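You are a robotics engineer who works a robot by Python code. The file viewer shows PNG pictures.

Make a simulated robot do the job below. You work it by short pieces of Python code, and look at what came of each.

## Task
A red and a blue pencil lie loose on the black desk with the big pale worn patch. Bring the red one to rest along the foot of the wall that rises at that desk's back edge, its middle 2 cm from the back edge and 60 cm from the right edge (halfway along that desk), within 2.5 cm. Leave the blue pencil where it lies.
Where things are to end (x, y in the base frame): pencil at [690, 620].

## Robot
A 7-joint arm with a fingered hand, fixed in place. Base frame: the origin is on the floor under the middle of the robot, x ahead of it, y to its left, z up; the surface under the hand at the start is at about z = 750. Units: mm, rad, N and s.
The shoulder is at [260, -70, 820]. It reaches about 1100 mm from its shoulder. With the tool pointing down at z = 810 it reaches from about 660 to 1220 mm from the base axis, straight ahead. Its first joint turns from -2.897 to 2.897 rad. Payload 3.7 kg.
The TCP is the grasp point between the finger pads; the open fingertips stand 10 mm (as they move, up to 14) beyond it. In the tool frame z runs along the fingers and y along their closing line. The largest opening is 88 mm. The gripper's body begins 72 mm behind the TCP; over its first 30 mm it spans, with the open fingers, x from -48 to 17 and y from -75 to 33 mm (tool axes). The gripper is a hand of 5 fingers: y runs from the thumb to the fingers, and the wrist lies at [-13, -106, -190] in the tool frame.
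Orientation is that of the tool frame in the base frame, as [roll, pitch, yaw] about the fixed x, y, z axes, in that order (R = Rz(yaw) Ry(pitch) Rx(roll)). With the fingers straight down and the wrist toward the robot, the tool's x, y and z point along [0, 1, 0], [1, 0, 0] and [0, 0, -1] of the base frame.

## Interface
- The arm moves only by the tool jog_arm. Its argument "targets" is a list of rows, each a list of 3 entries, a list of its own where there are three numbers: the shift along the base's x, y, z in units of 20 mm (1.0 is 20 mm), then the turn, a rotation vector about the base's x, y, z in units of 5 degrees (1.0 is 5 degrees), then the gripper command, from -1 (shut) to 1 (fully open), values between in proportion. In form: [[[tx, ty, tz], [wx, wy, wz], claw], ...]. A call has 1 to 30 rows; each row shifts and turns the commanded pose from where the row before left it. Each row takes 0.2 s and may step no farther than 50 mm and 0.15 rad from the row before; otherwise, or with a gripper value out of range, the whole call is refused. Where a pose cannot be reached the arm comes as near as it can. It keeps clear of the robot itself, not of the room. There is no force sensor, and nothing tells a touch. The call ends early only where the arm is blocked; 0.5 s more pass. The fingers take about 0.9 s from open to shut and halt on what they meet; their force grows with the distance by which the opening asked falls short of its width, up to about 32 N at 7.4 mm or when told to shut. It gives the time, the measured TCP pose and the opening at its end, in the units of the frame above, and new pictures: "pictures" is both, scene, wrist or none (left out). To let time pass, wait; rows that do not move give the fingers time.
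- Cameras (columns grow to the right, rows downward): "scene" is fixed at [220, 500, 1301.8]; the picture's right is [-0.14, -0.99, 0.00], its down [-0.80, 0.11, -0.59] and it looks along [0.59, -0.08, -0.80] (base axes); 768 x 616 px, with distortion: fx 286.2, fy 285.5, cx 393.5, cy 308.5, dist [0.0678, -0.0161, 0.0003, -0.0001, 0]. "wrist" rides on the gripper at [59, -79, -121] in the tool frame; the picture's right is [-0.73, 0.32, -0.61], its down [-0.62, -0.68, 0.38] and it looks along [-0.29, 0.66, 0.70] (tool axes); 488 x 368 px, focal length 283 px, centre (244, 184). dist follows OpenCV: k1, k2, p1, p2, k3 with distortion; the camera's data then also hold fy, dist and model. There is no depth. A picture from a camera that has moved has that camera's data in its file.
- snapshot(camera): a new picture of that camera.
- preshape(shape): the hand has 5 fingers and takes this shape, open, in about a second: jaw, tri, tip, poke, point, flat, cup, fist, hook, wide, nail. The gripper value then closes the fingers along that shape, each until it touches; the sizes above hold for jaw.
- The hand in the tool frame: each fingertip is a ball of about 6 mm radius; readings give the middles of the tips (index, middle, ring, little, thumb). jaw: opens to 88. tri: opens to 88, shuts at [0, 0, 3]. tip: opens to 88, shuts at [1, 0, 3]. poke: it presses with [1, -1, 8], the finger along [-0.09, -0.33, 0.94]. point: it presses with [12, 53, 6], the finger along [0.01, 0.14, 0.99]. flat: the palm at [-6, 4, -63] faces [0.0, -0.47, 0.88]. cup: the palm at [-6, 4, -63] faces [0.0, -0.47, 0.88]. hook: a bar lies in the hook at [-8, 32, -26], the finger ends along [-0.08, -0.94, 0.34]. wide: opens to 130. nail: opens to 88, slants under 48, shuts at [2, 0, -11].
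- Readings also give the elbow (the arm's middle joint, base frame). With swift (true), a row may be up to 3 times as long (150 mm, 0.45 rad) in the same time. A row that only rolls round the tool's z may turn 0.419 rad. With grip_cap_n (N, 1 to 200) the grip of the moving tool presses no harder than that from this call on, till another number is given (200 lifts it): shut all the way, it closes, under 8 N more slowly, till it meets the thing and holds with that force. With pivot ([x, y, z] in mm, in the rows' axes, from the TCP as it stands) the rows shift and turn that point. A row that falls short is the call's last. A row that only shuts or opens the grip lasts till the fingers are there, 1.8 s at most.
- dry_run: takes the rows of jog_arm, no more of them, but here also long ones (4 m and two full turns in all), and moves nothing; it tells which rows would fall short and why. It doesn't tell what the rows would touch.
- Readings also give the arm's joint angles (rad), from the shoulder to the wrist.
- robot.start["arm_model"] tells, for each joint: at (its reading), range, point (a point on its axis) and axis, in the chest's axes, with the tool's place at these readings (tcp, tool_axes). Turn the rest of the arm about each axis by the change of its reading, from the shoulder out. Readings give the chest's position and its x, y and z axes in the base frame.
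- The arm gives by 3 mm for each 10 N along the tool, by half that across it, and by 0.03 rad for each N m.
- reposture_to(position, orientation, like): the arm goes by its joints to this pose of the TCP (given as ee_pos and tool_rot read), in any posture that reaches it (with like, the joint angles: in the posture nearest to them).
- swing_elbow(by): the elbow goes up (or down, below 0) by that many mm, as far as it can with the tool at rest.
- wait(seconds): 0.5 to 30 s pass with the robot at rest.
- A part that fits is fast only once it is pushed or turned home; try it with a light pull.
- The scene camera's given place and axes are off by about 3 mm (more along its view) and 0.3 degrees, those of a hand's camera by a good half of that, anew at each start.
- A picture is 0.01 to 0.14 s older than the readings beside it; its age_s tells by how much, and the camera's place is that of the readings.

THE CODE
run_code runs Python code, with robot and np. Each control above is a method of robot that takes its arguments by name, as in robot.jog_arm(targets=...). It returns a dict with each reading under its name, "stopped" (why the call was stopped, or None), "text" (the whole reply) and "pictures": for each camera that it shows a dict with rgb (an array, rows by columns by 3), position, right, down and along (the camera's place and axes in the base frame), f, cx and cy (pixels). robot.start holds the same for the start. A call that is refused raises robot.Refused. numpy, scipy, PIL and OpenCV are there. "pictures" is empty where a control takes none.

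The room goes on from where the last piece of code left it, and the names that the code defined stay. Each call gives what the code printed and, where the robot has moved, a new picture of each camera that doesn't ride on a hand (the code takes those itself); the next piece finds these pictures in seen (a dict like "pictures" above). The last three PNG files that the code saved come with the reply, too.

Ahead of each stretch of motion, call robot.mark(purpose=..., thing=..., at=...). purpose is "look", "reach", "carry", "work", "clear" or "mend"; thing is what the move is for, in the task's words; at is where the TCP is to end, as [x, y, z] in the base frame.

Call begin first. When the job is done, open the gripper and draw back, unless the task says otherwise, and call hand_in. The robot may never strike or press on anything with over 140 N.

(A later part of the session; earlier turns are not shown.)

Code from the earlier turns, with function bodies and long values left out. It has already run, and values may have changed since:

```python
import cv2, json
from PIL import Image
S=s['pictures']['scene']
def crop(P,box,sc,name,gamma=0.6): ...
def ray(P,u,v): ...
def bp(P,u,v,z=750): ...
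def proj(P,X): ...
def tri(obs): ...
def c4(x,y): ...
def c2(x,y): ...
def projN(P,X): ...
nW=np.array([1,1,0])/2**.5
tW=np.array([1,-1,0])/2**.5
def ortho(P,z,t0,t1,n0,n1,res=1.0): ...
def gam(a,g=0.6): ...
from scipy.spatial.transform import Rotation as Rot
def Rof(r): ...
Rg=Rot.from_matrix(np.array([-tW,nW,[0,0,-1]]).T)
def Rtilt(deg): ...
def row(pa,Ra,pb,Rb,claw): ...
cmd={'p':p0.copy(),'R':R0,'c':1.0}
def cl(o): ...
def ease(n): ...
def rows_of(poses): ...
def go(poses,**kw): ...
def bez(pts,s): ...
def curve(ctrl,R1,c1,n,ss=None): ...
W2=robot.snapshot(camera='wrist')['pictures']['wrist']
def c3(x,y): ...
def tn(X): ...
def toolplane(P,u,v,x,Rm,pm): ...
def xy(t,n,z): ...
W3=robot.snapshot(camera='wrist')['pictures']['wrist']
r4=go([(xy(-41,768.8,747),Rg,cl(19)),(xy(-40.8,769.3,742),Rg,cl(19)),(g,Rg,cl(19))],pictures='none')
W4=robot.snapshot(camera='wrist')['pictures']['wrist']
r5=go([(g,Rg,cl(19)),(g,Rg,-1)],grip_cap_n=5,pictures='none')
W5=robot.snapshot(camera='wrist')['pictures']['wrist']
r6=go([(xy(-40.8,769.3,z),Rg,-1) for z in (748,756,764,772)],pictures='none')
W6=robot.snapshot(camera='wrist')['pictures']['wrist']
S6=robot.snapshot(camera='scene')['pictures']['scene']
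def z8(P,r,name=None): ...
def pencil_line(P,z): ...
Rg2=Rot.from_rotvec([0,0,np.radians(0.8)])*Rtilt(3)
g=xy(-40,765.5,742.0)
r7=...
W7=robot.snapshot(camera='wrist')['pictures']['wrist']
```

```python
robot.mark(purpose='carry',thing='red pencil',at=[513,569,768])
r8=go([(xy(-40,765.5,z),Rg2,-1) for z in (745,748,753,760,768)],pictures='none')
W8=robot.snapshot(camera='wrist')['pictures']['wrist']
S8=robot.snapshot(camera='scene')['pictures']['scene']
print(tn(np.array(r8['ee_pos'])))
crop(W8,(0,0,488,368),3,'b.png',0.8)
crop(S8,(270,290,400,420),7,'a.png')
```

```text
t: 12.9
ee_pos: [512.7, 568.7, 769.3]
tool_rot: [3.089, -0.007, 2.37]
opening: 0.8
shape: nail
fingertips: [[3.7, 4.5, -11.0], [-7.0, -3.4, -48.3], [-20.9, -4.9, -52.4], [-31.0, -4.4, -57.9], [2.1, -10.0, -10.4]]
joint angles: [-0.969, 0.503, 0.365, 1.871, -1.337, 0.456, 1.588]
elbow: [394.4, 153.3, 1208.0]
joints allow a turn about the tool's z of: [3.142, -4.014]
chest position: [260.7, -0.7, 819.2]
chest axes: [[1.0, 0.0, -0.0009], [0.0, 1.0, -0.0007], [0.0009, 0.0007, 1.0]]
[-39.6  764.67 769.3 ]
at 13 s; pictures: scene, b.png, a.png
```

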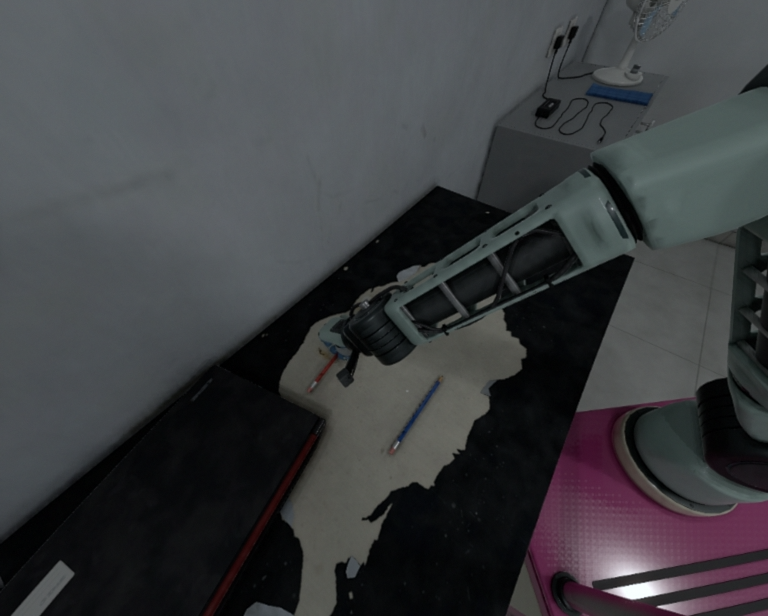

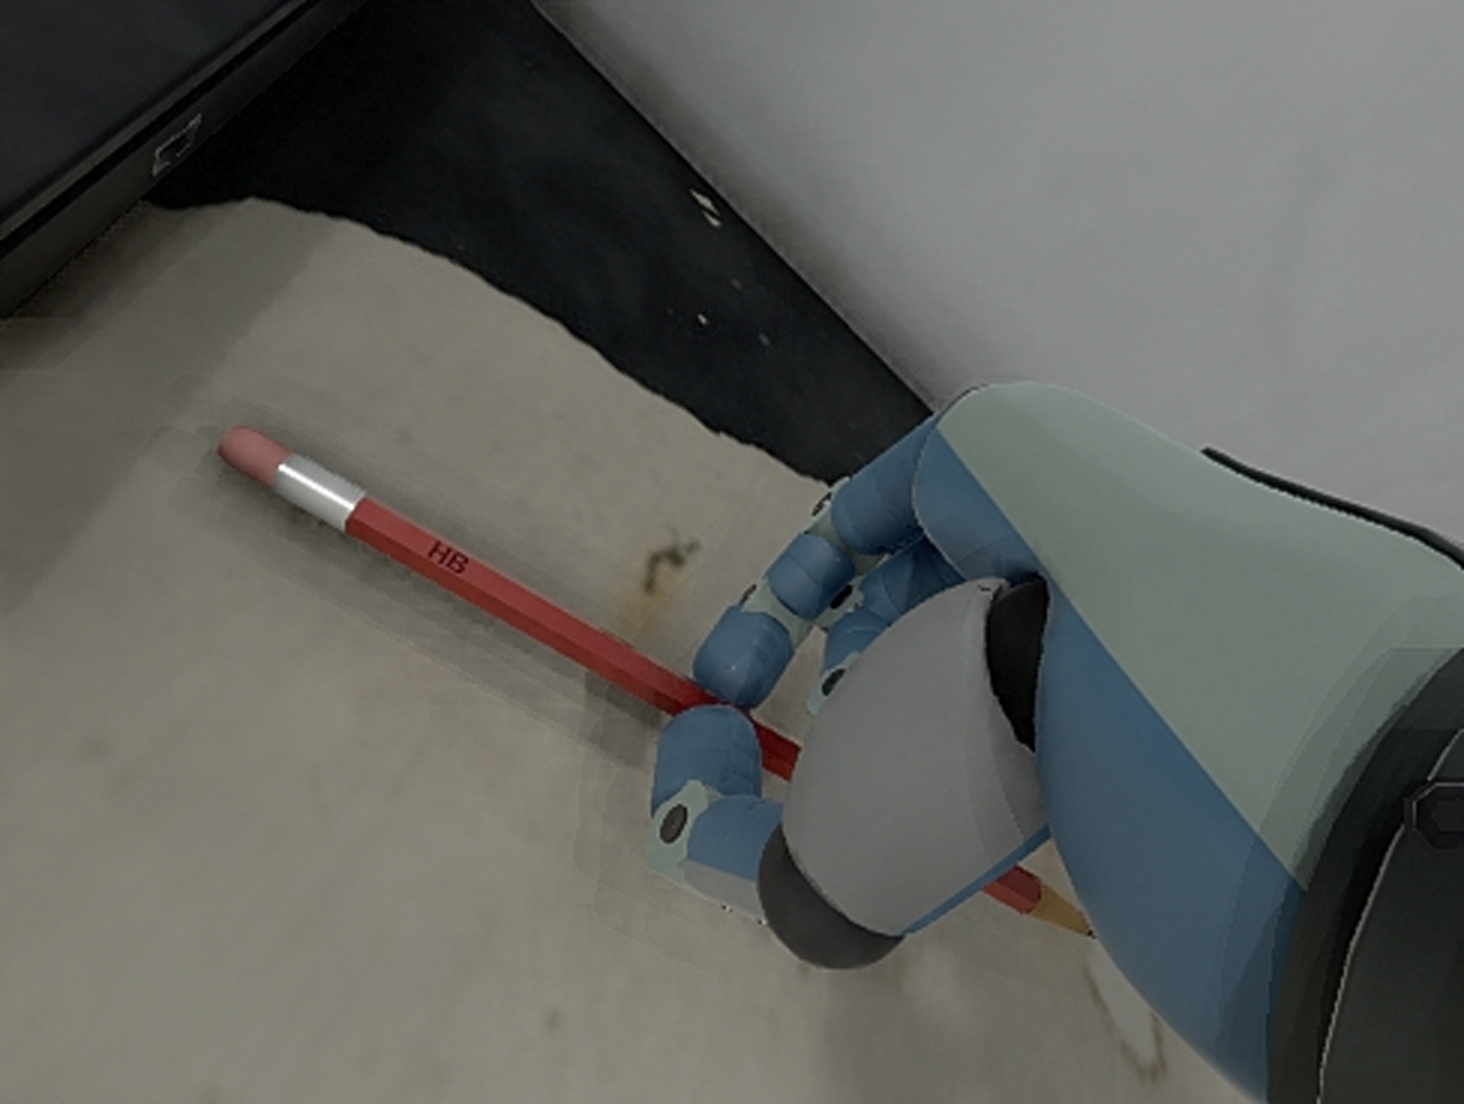

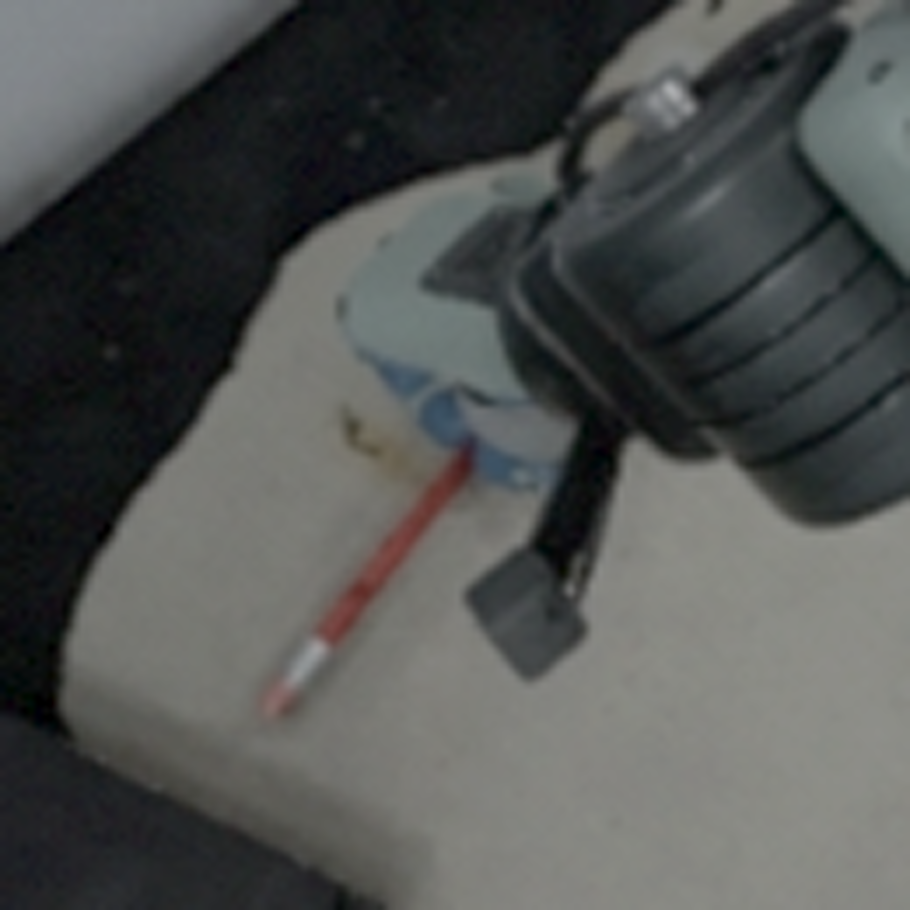

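```python
Rm=Rof(r8); pm=np.array(r8['ee_pos'])
for n,p in [('thumb IP',(674,823)),('thumb IP out',(652,865)),('DIP axle',(748,595)),('PIP axle',(823,503)),('PIP top',(840,480)),('knuckle',(975,387))]:
    print(n,[toolplane(W8,*c3(*p),x,Rm,pm) for x in (6,8,10,12)])
def toolY(P,u,v,y,Rm,pm):
    o,d=ray(P,u,v); o=Rm.inv().apply(o-pm); d=Rm.inv().apply(d); return o+d*(y-o[1])/d[1]
for p in [(228,443),(355,514),(680,692),(790,760),(1094,934)]:
    X=toolY(W8,*c3(*p),-2.75,Rm,pm); print(X,tn(pm+Rm.apply(X)))
Rm7=Rof(r7); pm7=np.array(r7['ee_pos'])
for p in [(260,357),(680,678),(790,765),(1038,952)]:
    X=toolY(W7,*c3(*p),-2.6,Rm7,pm7); print('W7',X,tn(pm7+Rm7.apply(X)))
def wallortho(P,n,t0,t1,z0,z1,res=1.0):
    T,Z=np.meshgrid(np.arange(t0,t1,res),np.arange(z1,z0,-res))
    X=T[...,None]*tW+n*nW+Z[...,None]*np.array([0,0,1.])
    u,v=projN(P,X); g=cv2.remap(P['rgb'].astype(np.float32).mean(2),u,v,cv2.INTER_CUBIC)
    return g
def hp(g): return cv2.GaussianBlur(g,(0,0),2.5)-cv2.GaussianBlur(g,(0,0),14)
ims=[np.clip(128+hp(wallortho(P,950,-150,450,720,1050))*30,0,255).astype(np.uint8) for P in (S,W2,W8)]
Image.fromarray(np.vstack(ims)).resize((900,1485)).save('a.png')
for nm,P,pts in (('W8',W8,[(560,25),(730,205),(925,405)]),('W6',W6,[(560,15),(740,200),(935,400)])):
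    print(nm,[tn(bp(P,*c3(*p),748)) for p in pts])
```

```text
thumb IP [array([  6.  , -28.45, -17.09]), array([  8.  , -30.36, -21.01]), array([ 10.  , -32.27, -24.93]), array([ 12.  , -34.18, -28.84])]
thumb IP out [array([  6.  , -34.73, -15.8 ]), array([  8.  , -36.41, -19.77]), array([ 10.  , -38.08, -23.73]), array([ 12.  , -39.76, -27.7 ])]
DIP axle [array([ 6.  , 20.72, -9.38]), array([  8.  ,  16.95, -13.59]), array([ 10.  ,  13.18, -17.79]), array([ 12.  ,   9.41, -22.  ])]
PIP axle [array([  6.  ,  38.16, -23.39]), array([  8.  ,  33.74, -27.07]), array([ 10.  ,  29.31, -30.75]), array([ 12.  ,  24.88, -34.42])]
PIP top [array([  6.  ,  43.03, -26.31]), array([  8.  ,  38.42, -29.88]), array([ 10.  ,  33.81, -33.45]), array([ 12.  ,  29.19, -37.02])]
knuckle [array([  6.  ,  45.54, -57.65]), array([  8.  ,  40.83, -60.04]), array([ 10.  ,  36.13, -62.42]), array([ 12.  ,  31.42, -64.8 ])]
[89.34 -2.75 17.87] [-129.03  761.62  751.94]
[67.38 -2.75 11.82] [-107.03  761.61  757.82]
[ 8.57 -2.75 -5.44] [-48.09 761.52 774.65]
[-14.03  -2.75  -9.74] [-25.46 761.6  778.78]
[-77.89  -2.75 -26.  ] [ 38.52 761.63 794.57]
W7 [90.57 -2.6  -5.78] [-129.8   760.23  750.97]
W7 [10.27 -2.6  -7.03] [-49.5  761.27 751.75]
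W7 [-16.52  -2.6   -6.71] [-22.72 761.66 751.27]
W7 [-85.7   -2.6   -8.43] [ 46.47 762.52 752.56]
W8 [array([-165.73,  952.38,  748.  ]), array([-92.14, 949.68, 748.  ]), array([  5.35, 949.53, 748.  ])]
W6 [array([-162.86,  949.44,  748.  ]), array([-88.14, 949.07, 748.  ]), array([  8.32, 948.8 , 748.  ])]
at 13 s; pictures: a.png
```

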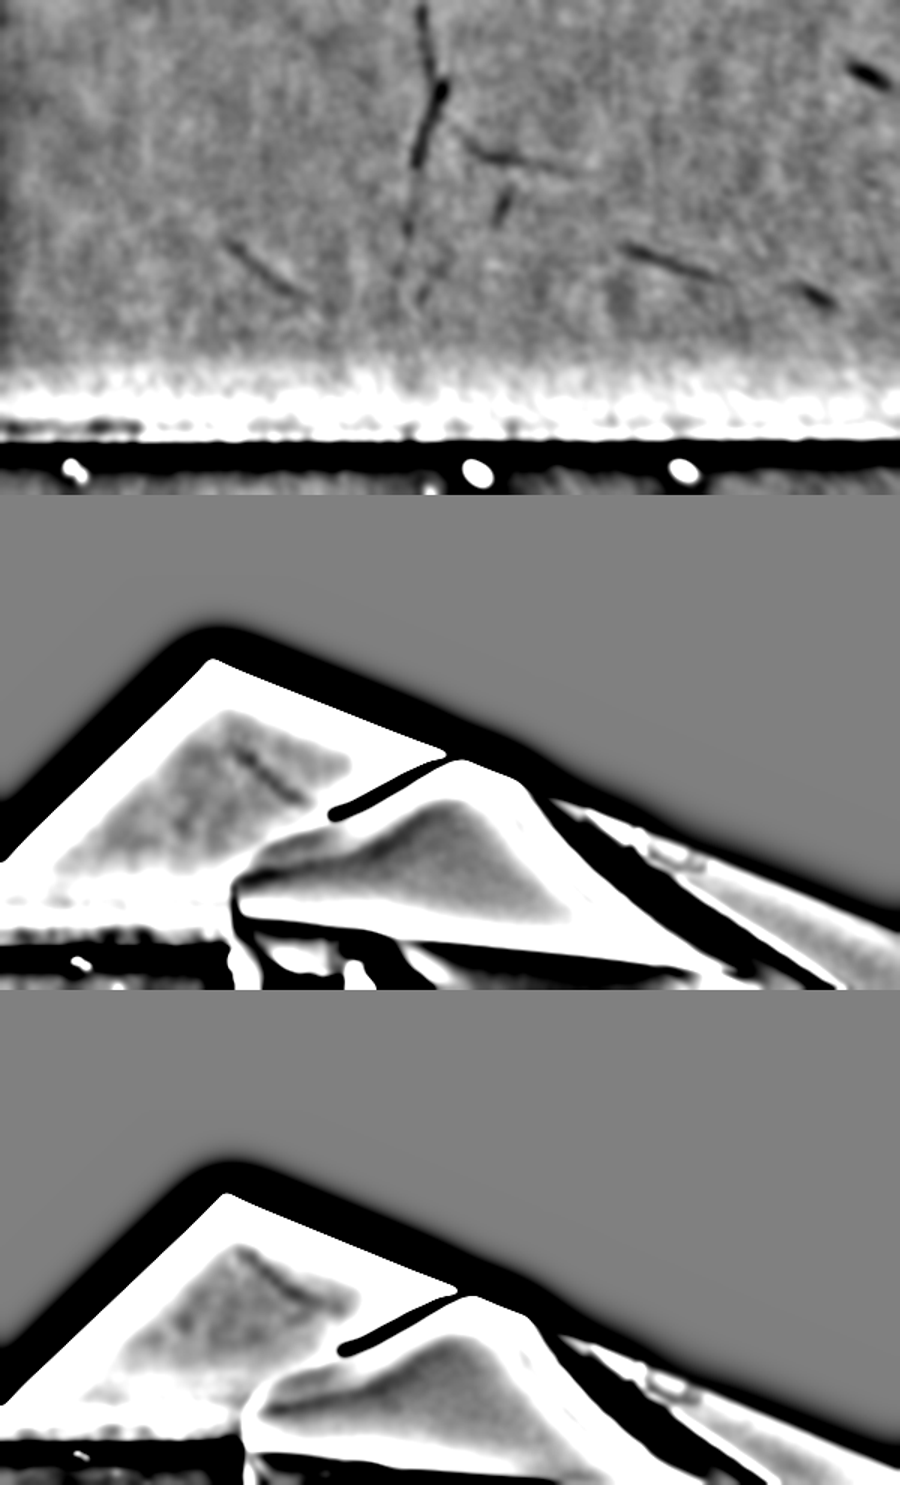

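```python
off=np.array([2.5,-2.75,-7.])
def pose_at(t,n,z,deg,c,yaw=0.):
    R=Rot.from_rotvec([0,0,np.radians(yaw)])*Rtilt(deg); return (xy(t,n,z)-R.apply(off),R,c)
a0=tn(cmd['p']+cmd['R'].apply(off)); a1=np.array([49.5,908,768.]); print(a0)
P_=[pose_at(*(a0+(a1-a0)*s),3+27*s,-1,0.8*(1-s)) for s in ease(10)]
print(robot.dry_run(targets=rows_of(P_))['text'])
fin=pose_at(49.5,919,758,30,-1)[0]
robot.mark(purpose='carry',thing='red pencil',at=[round(x) for x in fin])
r9=go(P_,pictures='none')
W9=robot.snapshot(camera='wrist')['pictures']['wrist']
S9=robot.snapshot(camera='scene')['pictures']['scene']
print(tn(np.array(r9['ee_pos'])+Rof(r9).apply(off)))
crop(W9,(0,0,488,368),3,'b.png',0.8)
crop(S9,(260,240,400,370),7,'a.png')
```

```text
[-42.46 762.35 774.85]
every row is in reach
fingertips at the last pose, as now bent (base frame): [[679.0, 611.0, 775.0], [668.0, 585.0, 804.0], [675.0, 572.0, 807.0], [680.0, 564.0, 811.0], [670.0, 601.0, 768.0]]
t: 15.7
ee_pos: [681.8, 609.4, 762.5]
tool_rot: [2.624, -0.003, 2.358]
opening: 0.8
shape: nail
fingertips: [[3.7, 4.5, -11.0], [-7.0, -3.4, -48.3], [-20.9, -4.9, -52.4], [-31.0, -4.4, -57.9], [2.1, -10.0, -10.4]]
joint angles: [-0.787, 0.684, 0.379, 1.787, -2.487, 0.62, 2.475]
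elbow: [479.9, 172.1, 1157.1]
joints allow a turn about the tool's z of: [3.142, -6.109]
chest position: [260.9, -0.6, 819.2]
chest axes: [[1.0, -0.0001, -0.0011], [0.0001, 1.0, -0.0007], [0.0011, 0.0007, 1.0]]
[ 48.72 907.16 767.23]
at 16 s; pictures: scene, b.png, a.png
```

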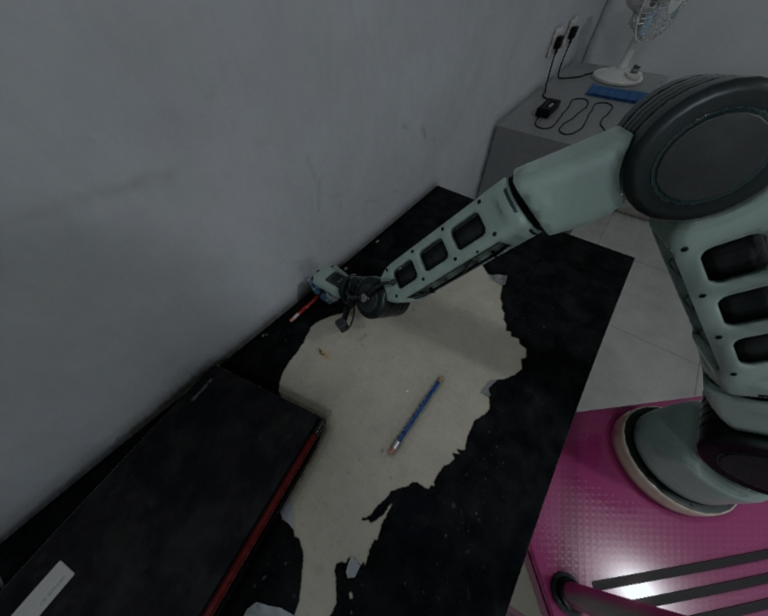

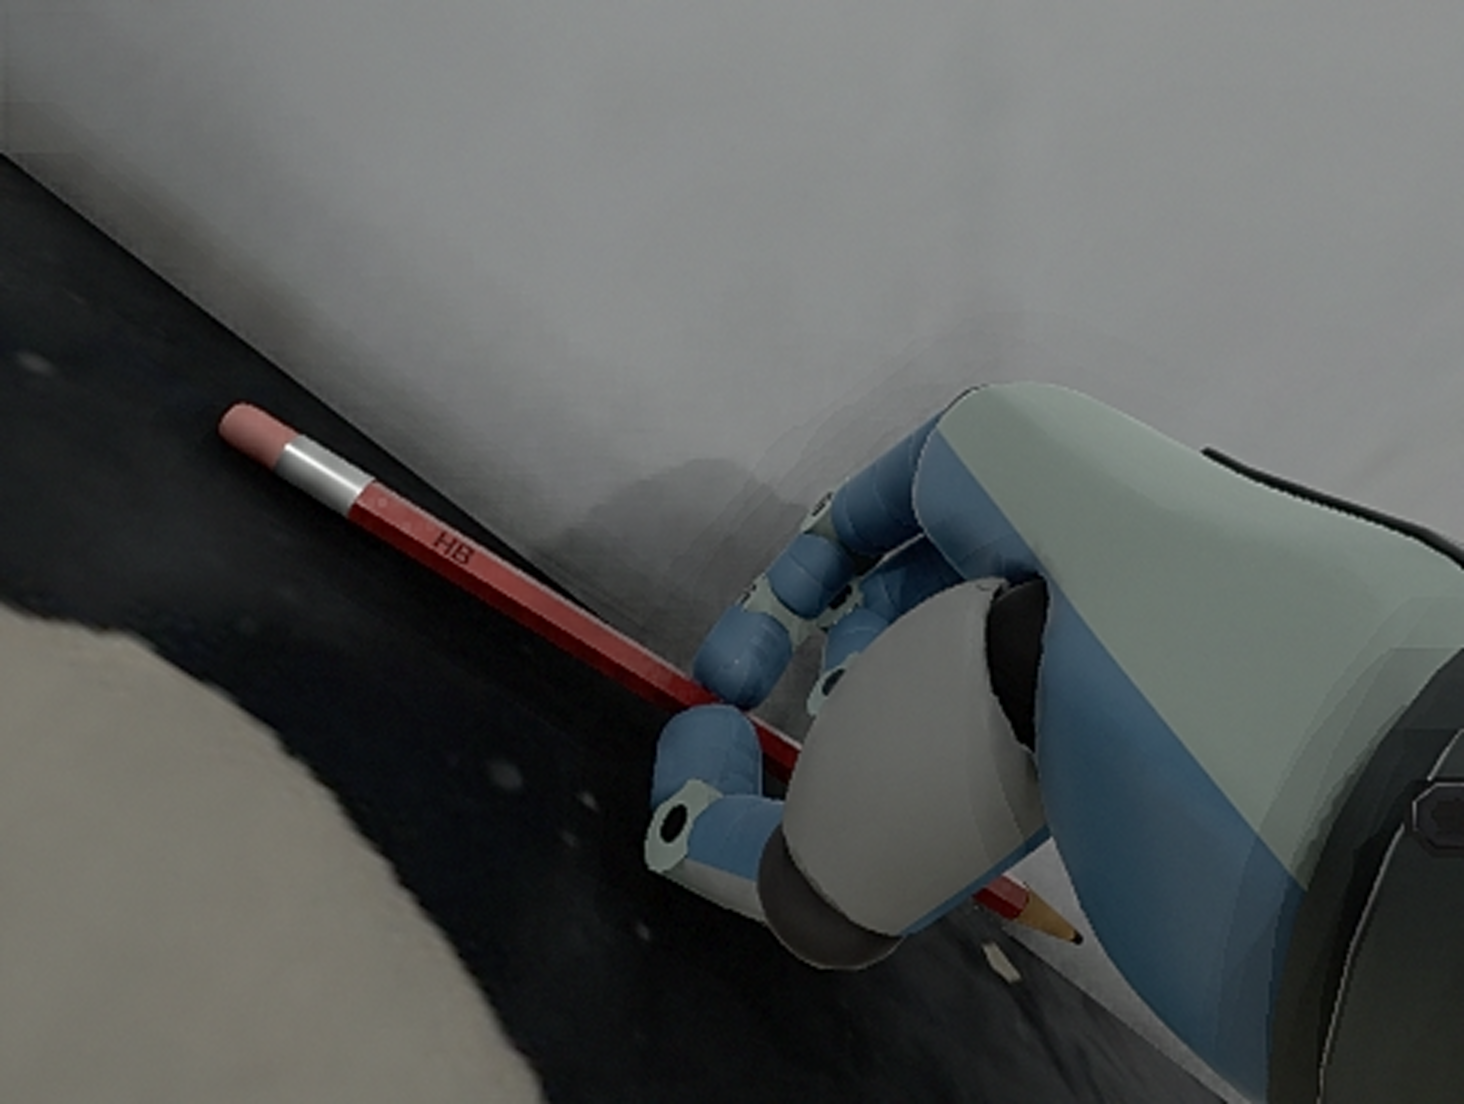

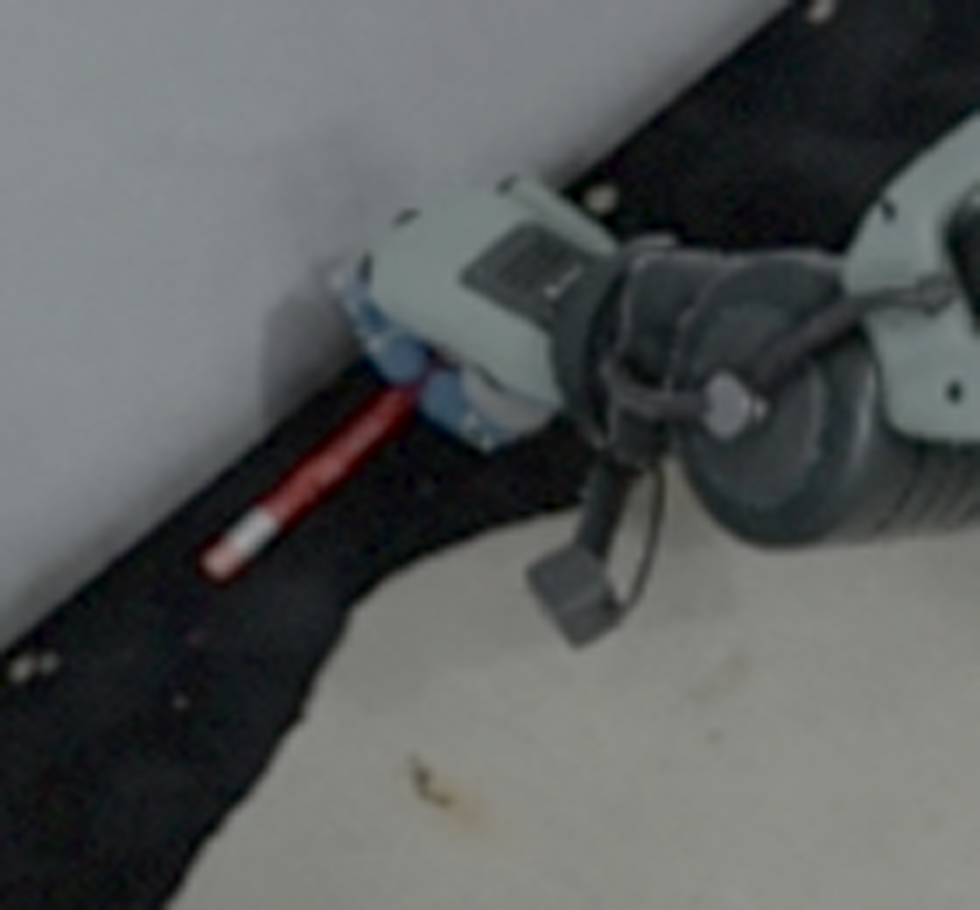

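```python
Rm=Rof(r9); pm=np.array(r9['ee_pos'])
for z in (746,748,750): print(z,[tn(bp(W9,*c3(*p),z)) for p in [(3,153),(300,385),(560,586),(1100,1005),(1230,1100)]])
print('speck',tri([(W2,*c3(662,387)),(W3,*c3(754,268)),(W8,*c3(703,319))]))
for nm,obs in (('s2',[(W2,*c3(723,401)),(W3,*c3(819,291)),(W8,*c3(765,339)),(W9,*c3(35,364))]),):
    X,e=tri(obs); print(nm,tn(X),e)
def c7(x,y): return 260+(x+.5)/7-.5,240+(y+.5)/7-.5
# scene bias from the pinch point
Pp=pm+Rm.apply(off); print('pinch px',(proj(S9,Pp)-[260,240]+.5)*7)
for f in (r9['fingertips'][0],r9['fingertips'][4],[4,31,-29],[4,38,-29],[2,-31,-23]):
    X=pm+Rm.apply(f); print(f,tn(X),(proj(S9,X)-[260,240]+.5)*7)
for p in [(230,418),(362,499),(680,690),(790,760),(1082,940)]:
    X=toolY(W9,*c3(*p),-2.75,Rm,pm); print(X,tn(pm+Rm.apply(X)))
print('scene eraser',tn(bp(S9,*c7(210,572),751.7)), 'scene edge',tn(bp(S9,*c7(200,492),748)),tn(bp(S9,*c7(700,78),748)))
def wp(P,u,v,n):
    o,d=ray(P,u,v); return tn(o+d*(n-o@nW)/(d@nW))
for n in (950,960,970): print(n,wp(W9,*c3(1385,457),n),wp(S,*c2(640,400),n))
ims=[np.clip(128+hp(wallortho(P,950,-50,350,720,950))*30,0,255).astype(np.uint8) for P in (S,W9)]
Image.fromarray(np.vstack(ims)).resize((1000,1150)).save('a.png')
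```

```text
746 [array([-101.94,  953.22,  746.  ]), array([-41.22, 953.19, 746.  ]), array([ 24.48, 953.97, 746.  ]), array([224.47, 955.56, 746.  ]), array([296.09, 959.44, 746.  ])]
748 [array([-99.66, 949.18, 748.  ]), array([-40.39, 949.15, 748.  ]), array([ 23.74, 949.91, 748.  ]), array([218.97, 951.46, 748.  ]), array([288.89, 955.25, 748.  ])]
750 [array([-97.39, 945.14, 750.  ]), array([-39.56, 945.11, 750.  ]), array([ 23.01, 945.85, 750.  ]), array([213.48, 947.37, 750.  ]), array([281.69, 951.06, 750.  ])]
speck (array([576.3, 686.6, 745.3]), [0.4, 0.3, 0.7])
s2 [-59.4  904.53 747.9 ] [0.3, 0.4, 0.6, 0.4]
pinch px [443.97 386.72]
[3.7, 4.5, -11.0] [ 47.53 911.48 774.3 ] [428.19 369.82]
[2.1, -10.0, -10.4] [ 49.13 899.18 766.6 ] [461.95 398.05]
[4, 31, -29] [ 47.29 925.6  803.05] [379.15 294.9 ]
[4, 38, -29] [ 47.29 931.68 806.52] [363.74 279.56]
[2, -31, -23] [ 49.28 874.69 767.15] [514.13 430.74]
[89.74 -2.75  9.93] [-38.58 915.38 752.78]
[67.04 -2.75  5.4 ] [-15.87 913.18 756.64]
[ 8.01 -2.75 -7.5 ] [ 43.21 906.9  767.68]
[-14.95  -2.75 -11.4 ] [ 66.19 905.01 771.  ]
[-80.41  -2.75 -24.22] [131.69 898.79 781.94]
scene eraser [-45.8  922.57 751.7 ] scene edge [-24.84 953.41 748.  ] [233.79 954.46 748.  ]
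950 [129.6  950.   886.81] [136.12 950.   957.54]
960 [137.76 960.   890.23] [143.7  960.   949.73]
970 [145.93 970.   893.64] [151.28 970.   941.93]
at 16 s; pictures: a.png
```

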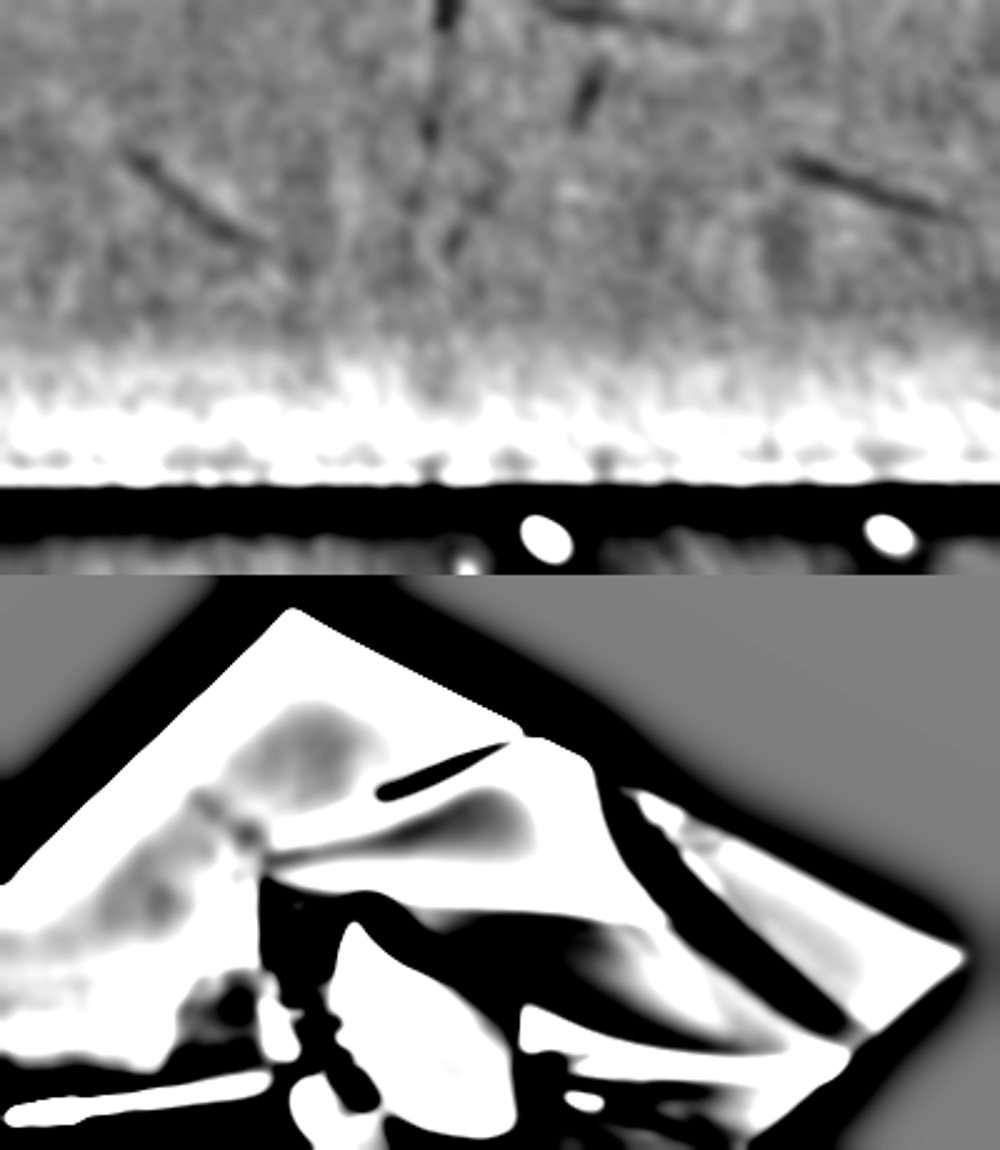

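```python
P_=[pose_at(49.8,913,765.5,30,-1),pose_at(50,918.5,761.5,30,-1),pose_at(50,920,759.2,30,-1)]
robot.mark(purpose='carry',thing='red pencil',at=[round(x) for x in P_[-1][0]])
r10=go(P_,pictures='none')
print(tn(np.array(r10['ee_pos'])+Rof(r10).apply(off)))
W10=robot.snapshot(camera='wrist')['pictures']['wrist']
crop(W10,(0,0,488,368),2,'a.png',0.7)
robot.mark(purpose='clear',thing='red pencil',at=[round(x) for x in P_[-1][0]])
r11=go([pose_at(50,920,759.2,30,cl(7)),pose_at(50,920,759.4,30,cl(13))],pictures='none')
print(tn(np.array(r11['ee_pos'])+Rof(r11).apply(off)))
W11=robot.snapshot(camera='wrist')['pictures']['wrist']
S11=robot.snapshot(camera='scene')['pictures']['scene']
crop(W11,(0,0,488,368),3,'b.png',0.7)
crop(S11,(260,240,400,370),7,'c.png')
```

```text
t: 16.6
ee_pos: [689.7, 616.8, 757.0]
tool_rot: [2.623, -0.003, 2.357]
opening: 0.7
shape: nail
fingertips: [[3.7, 4.5, -11.0], [-7.0, -3.4, -48.3], [-20.9, -4.9, -52.4], [-31.0, -4.4, -57.9], [2.5, -9.5, -11.3]]
joint angles: [-0.785, 0.71, 0.379, 1.758, -2.491, 0.616, 2.468]
elbow: [486.8, 176.0, 1147.3]
joints allow a turn about the tool's z of: [3.142, -6.109]
chest position: [260.9, -0.6, 819.2]
chest axes: [[1.0, 0.0, -0.001], [0.0, 1.0, -0.0007], [0.001, 0.0007, 1.0]]
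[ 49.07 917.97 761.72]
t: 18.3
ee_pos: [690.7, 616.0, 759.8]
tool_rot: [2.626, -0.004, 2.358]
opening: 19.1
shape: nail
fingertips: [[1.5, 13.2, -10.8], [-6.8, -3.9, -40.3], [-19.9, -6.3, -46.4], [-30.7, -7.0, -53.2], [2.3, -14.3, -11.9]]
joint angles: [-0.787, 0.707, 0.375, 1.751, -2.48, 0.604, 2.459]
elbow: [484.0, 177.7, 1145.4]
joints allow a turn about the tool's z of: [3.142, -6.109]
chest position: [260.8, -0.7, 819.2]
chest axes: [[1.0, 0.0, -0.0009], [0.0, 1.0, -0.0005], [0.0009, 0.0005, 1.0]]
[ 50.35 918.13 764.54]
at 19 s; pictures: scene, a.png, b.png, c.png
```

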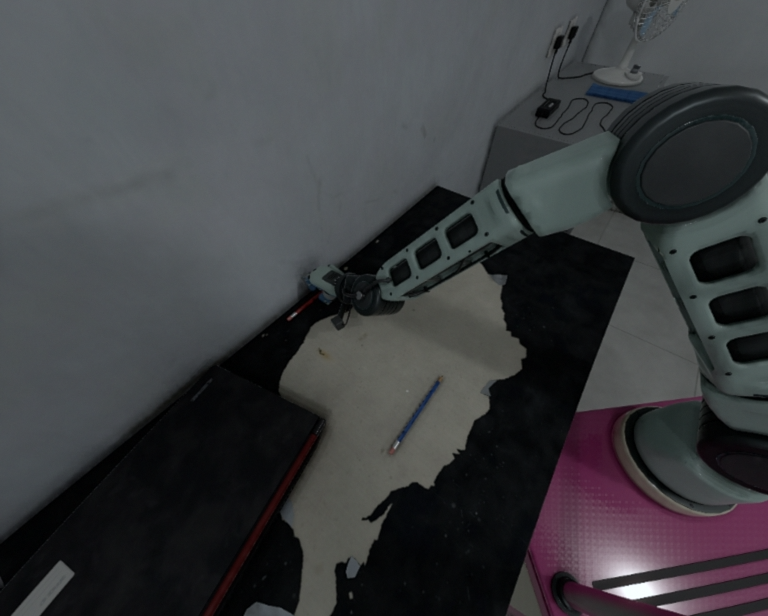

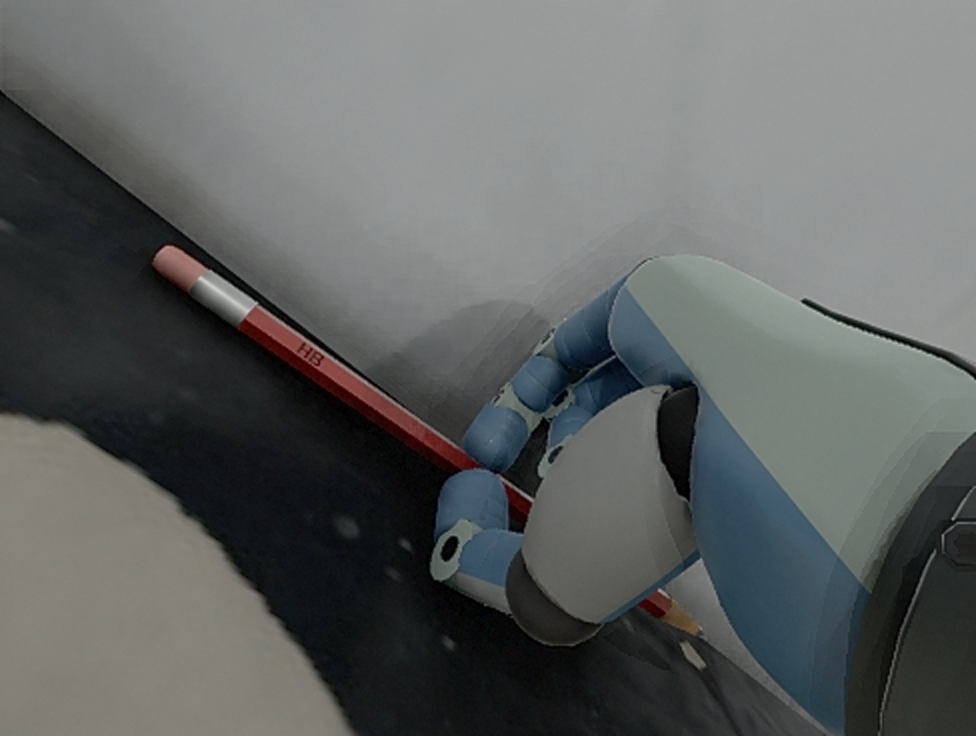

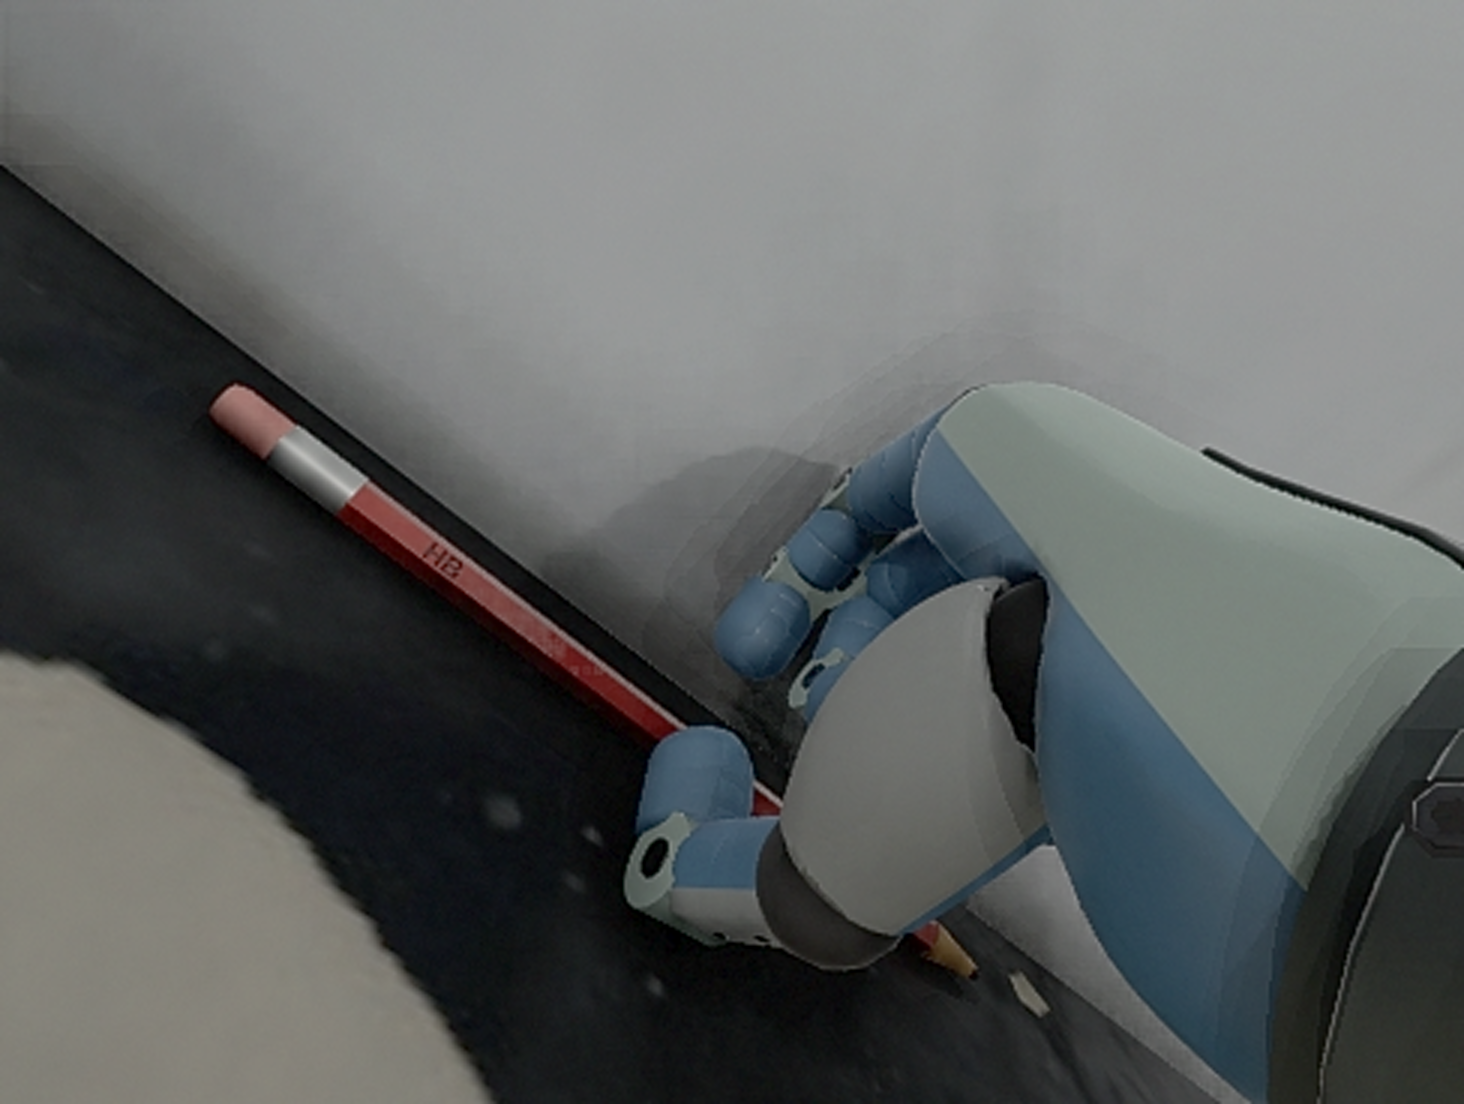

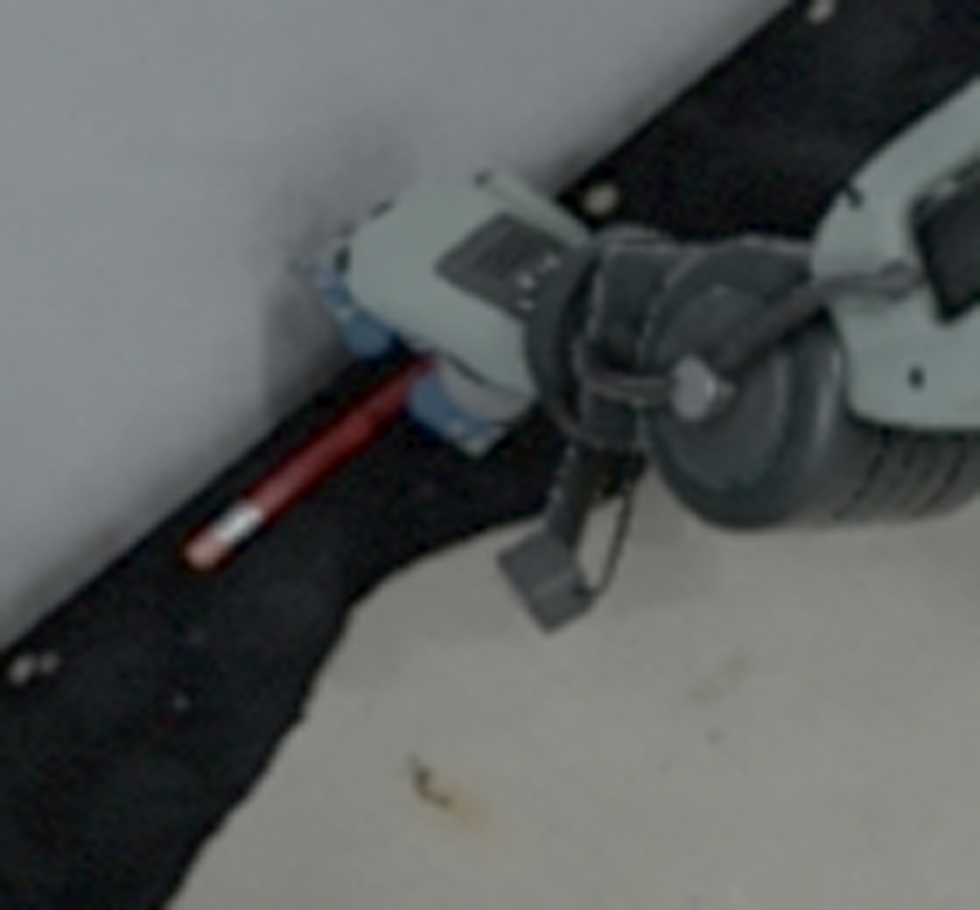

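```python
e=bp(W11,*c3(220,396),751.7); t_=bp(W11,*c3(977,974),751.7)
print(tn(e),tn(t_),(e+t_)/2,np.linalg.norm(((e+t_)/2)[:2]-[690,620]))
print([tn(bp(W11,*c3(*p),748)) for p in [(3,168),(300,396),(600,625),(1100,1010)]])
print('scene eraser',tn(bp(S11,*c7(192,560),751.7)),tn(bp(S11,*c7(400,392),751.7)))
```

```text
[-41.87 927.8  751.7 ] [138.33 924.21 751.7 ] [688.89 620.68 751.7 ] 1.3041330136078684
[array([-93.25, 951.11, 748.  ]), array([-37.63, 951.51, 748.  ]), array([ 33.37, 952.48, 748.  ]), array([206.03, 953.29, 748.  ])]
scene eraser [-46.11 930.93 751.7 ] [ 44.89 928.95 751.7 ]
at 19 s; pictures: none, as the robot has not moved
```

```python
P_=[pose_at(50,915,770,30,cl(13)),pose_at(50,902,787,29,cl(13)),pose_at(53,880,811,26,cl(22)),pose_at(59,853,837,22,cl(44)),pose_at(66,826,861,18,cl(66)),pose_at(71,808,877,15,1),pose_at(73,801,883,14,1)]
robot.mark(purpose='clear',thing='red pencil',at=[round(x) for x in P_[-1][0]])
r12=go(P_,pictures='none')
W12=robot.snapshot(camera='wrist')['pictures']['wrist']
S12=robot.snapshot(camera='scene')['pictures']['scene']
crop(W12,(0,0,488,368),3,'b.png',0.7)
a=ortho(S,749,-350,350,480,1000,0.8); b=ortho(S12,749,-350,350,480,1000,0.8)
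Image.fromarray(np.vstack([gam(a),gam(b)])).save('a.png')
```

```text
t: 20.5
ee_pos: [621.2, 516.4, 877.7]
tool_rot: [2.896, 0.002, 2.359]
opening: 78.6
shape: nail
fingertips: [[0.6, 45.8, 1.6], [-6.8, -3.9, -40.3], [-19.9, -6.3, -46.4], [-30.2, -6.7, -52.3], [0.6, -49.9, 0.8]]
joint angles: [-0.904, 0.318, 0.188, 1.897, -1.388, 0.272, 1.522]
elbow: [368.9, 80.2, 1252.9]
joints allow a turn about the tool's z of: [3.316, -3.84]
chest position: [260.8, -0.8, 819.2]
chest axes: [[1.0, 0.0, -0.001], [0.0, 1.0, -0.0005], [0.001, 0.0005, 1.0]]
at 21 s; pictures: scene, b.png, a.png
```

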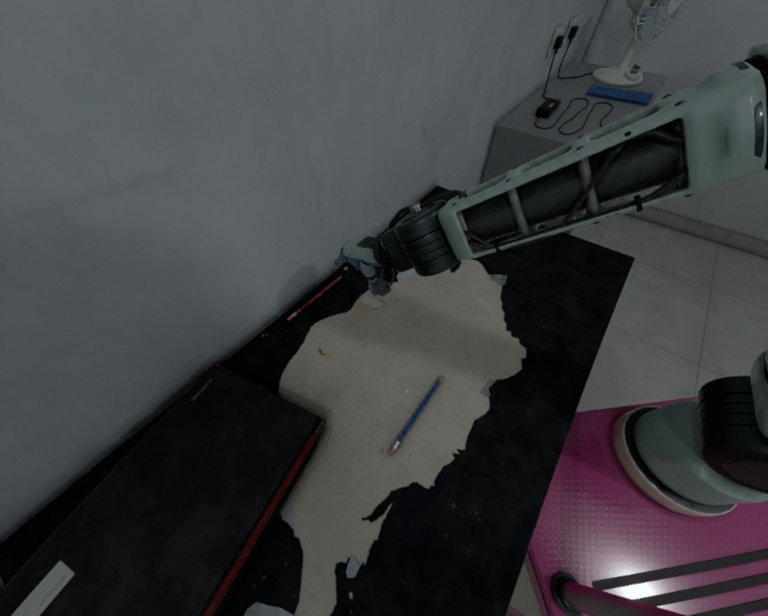

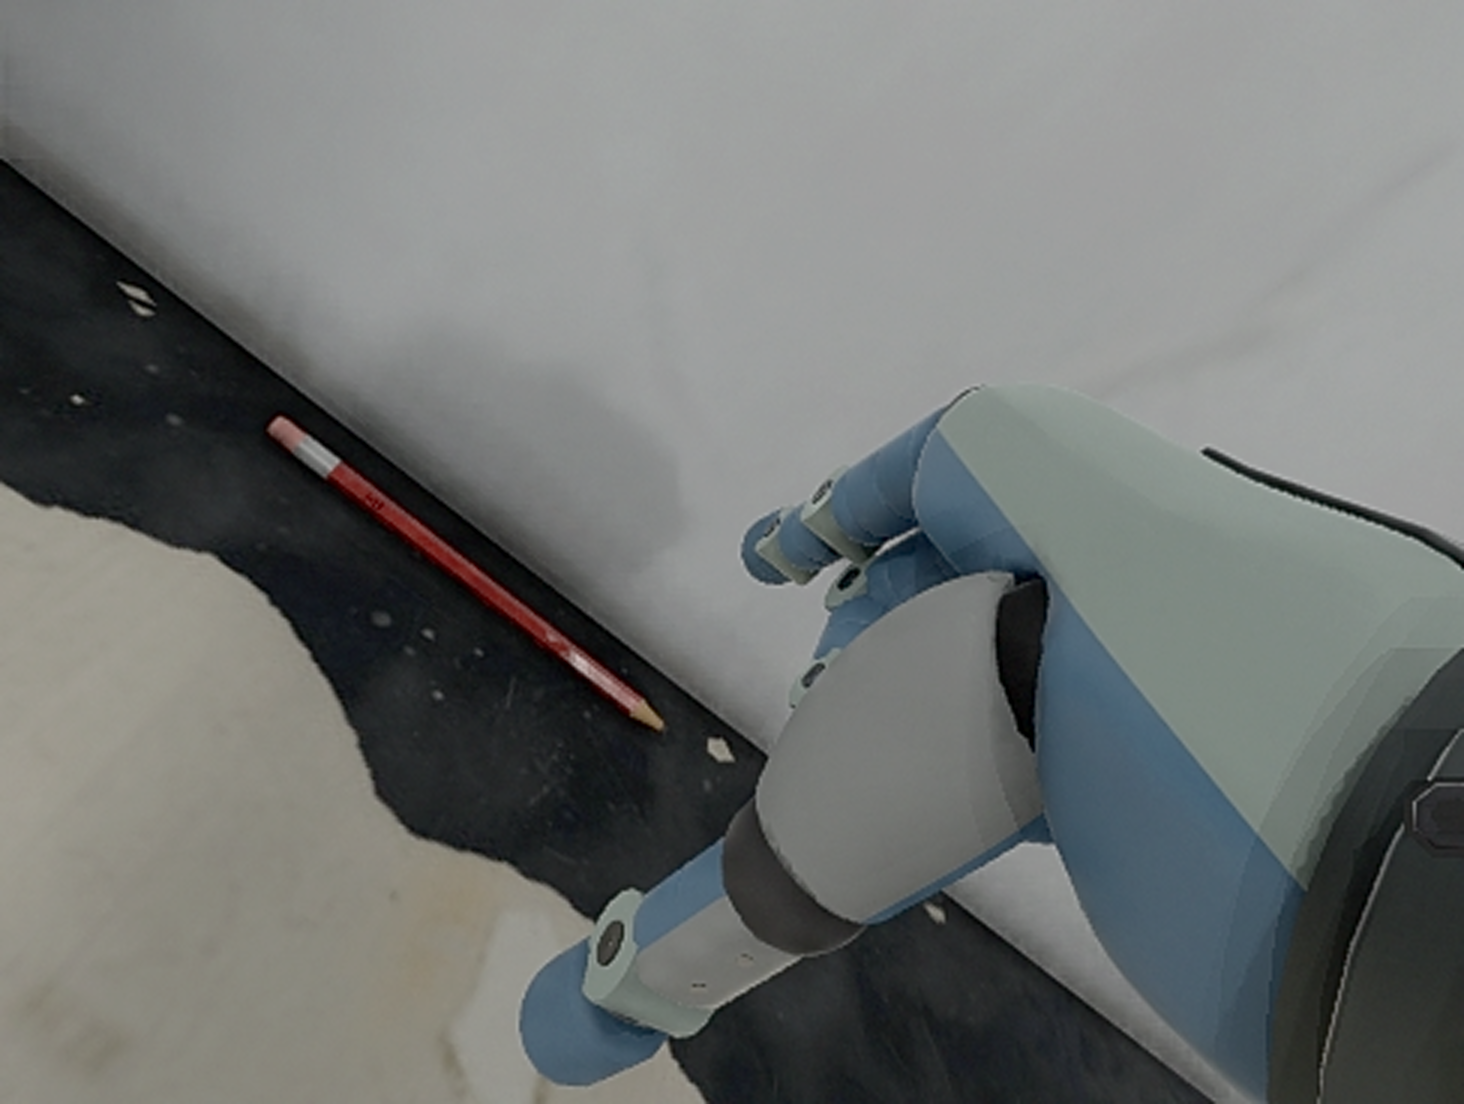

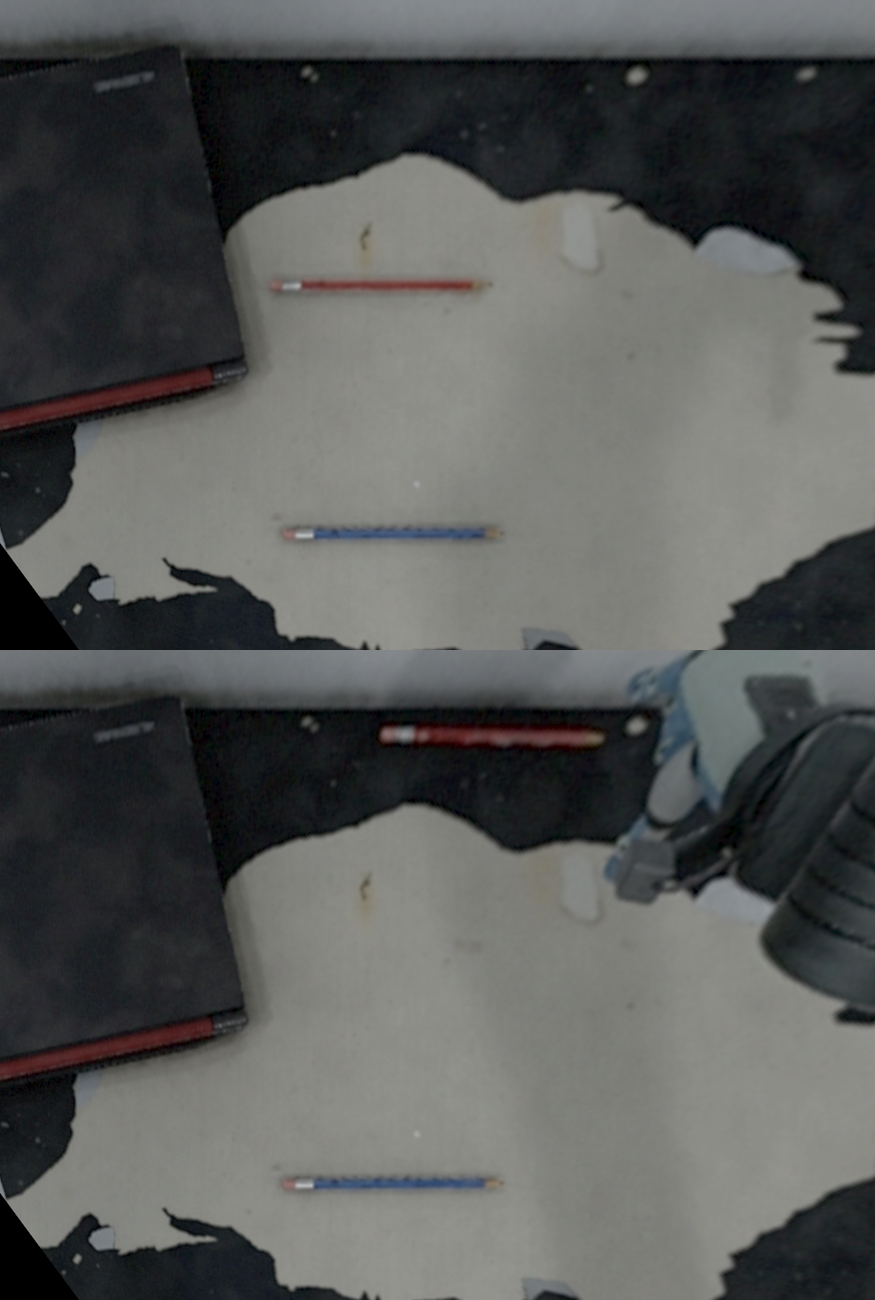

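```python
e=bp(W12,*c3(271,423),751.7); t_=bp(W12,*c3(664,729),751.7); m=(e+t_)/2
edge=np.mean([tn(bp(W12,*c3(*p),748))[1] for p in [(300,393),(500,548),(750,744)]])
print(m,np.linalg.norm(m[:2]-[690,620]),'from back edge',edge-m@nW,'from right edge',648-m@tW,'angle',np.degrees(np.arctan2((t_-e)@nW,(t_-e)@tW)))
```

```text
[683.91 619.05 751.7 ] 6.1608201544604855 from back edge 25.781195752011854 from right edge 602.1342890248178 angle -1.0212530340349972
at 21 s; pictures: none, as the robot has not moved
```

Request:
hand_in()

```text
Handed in.
```

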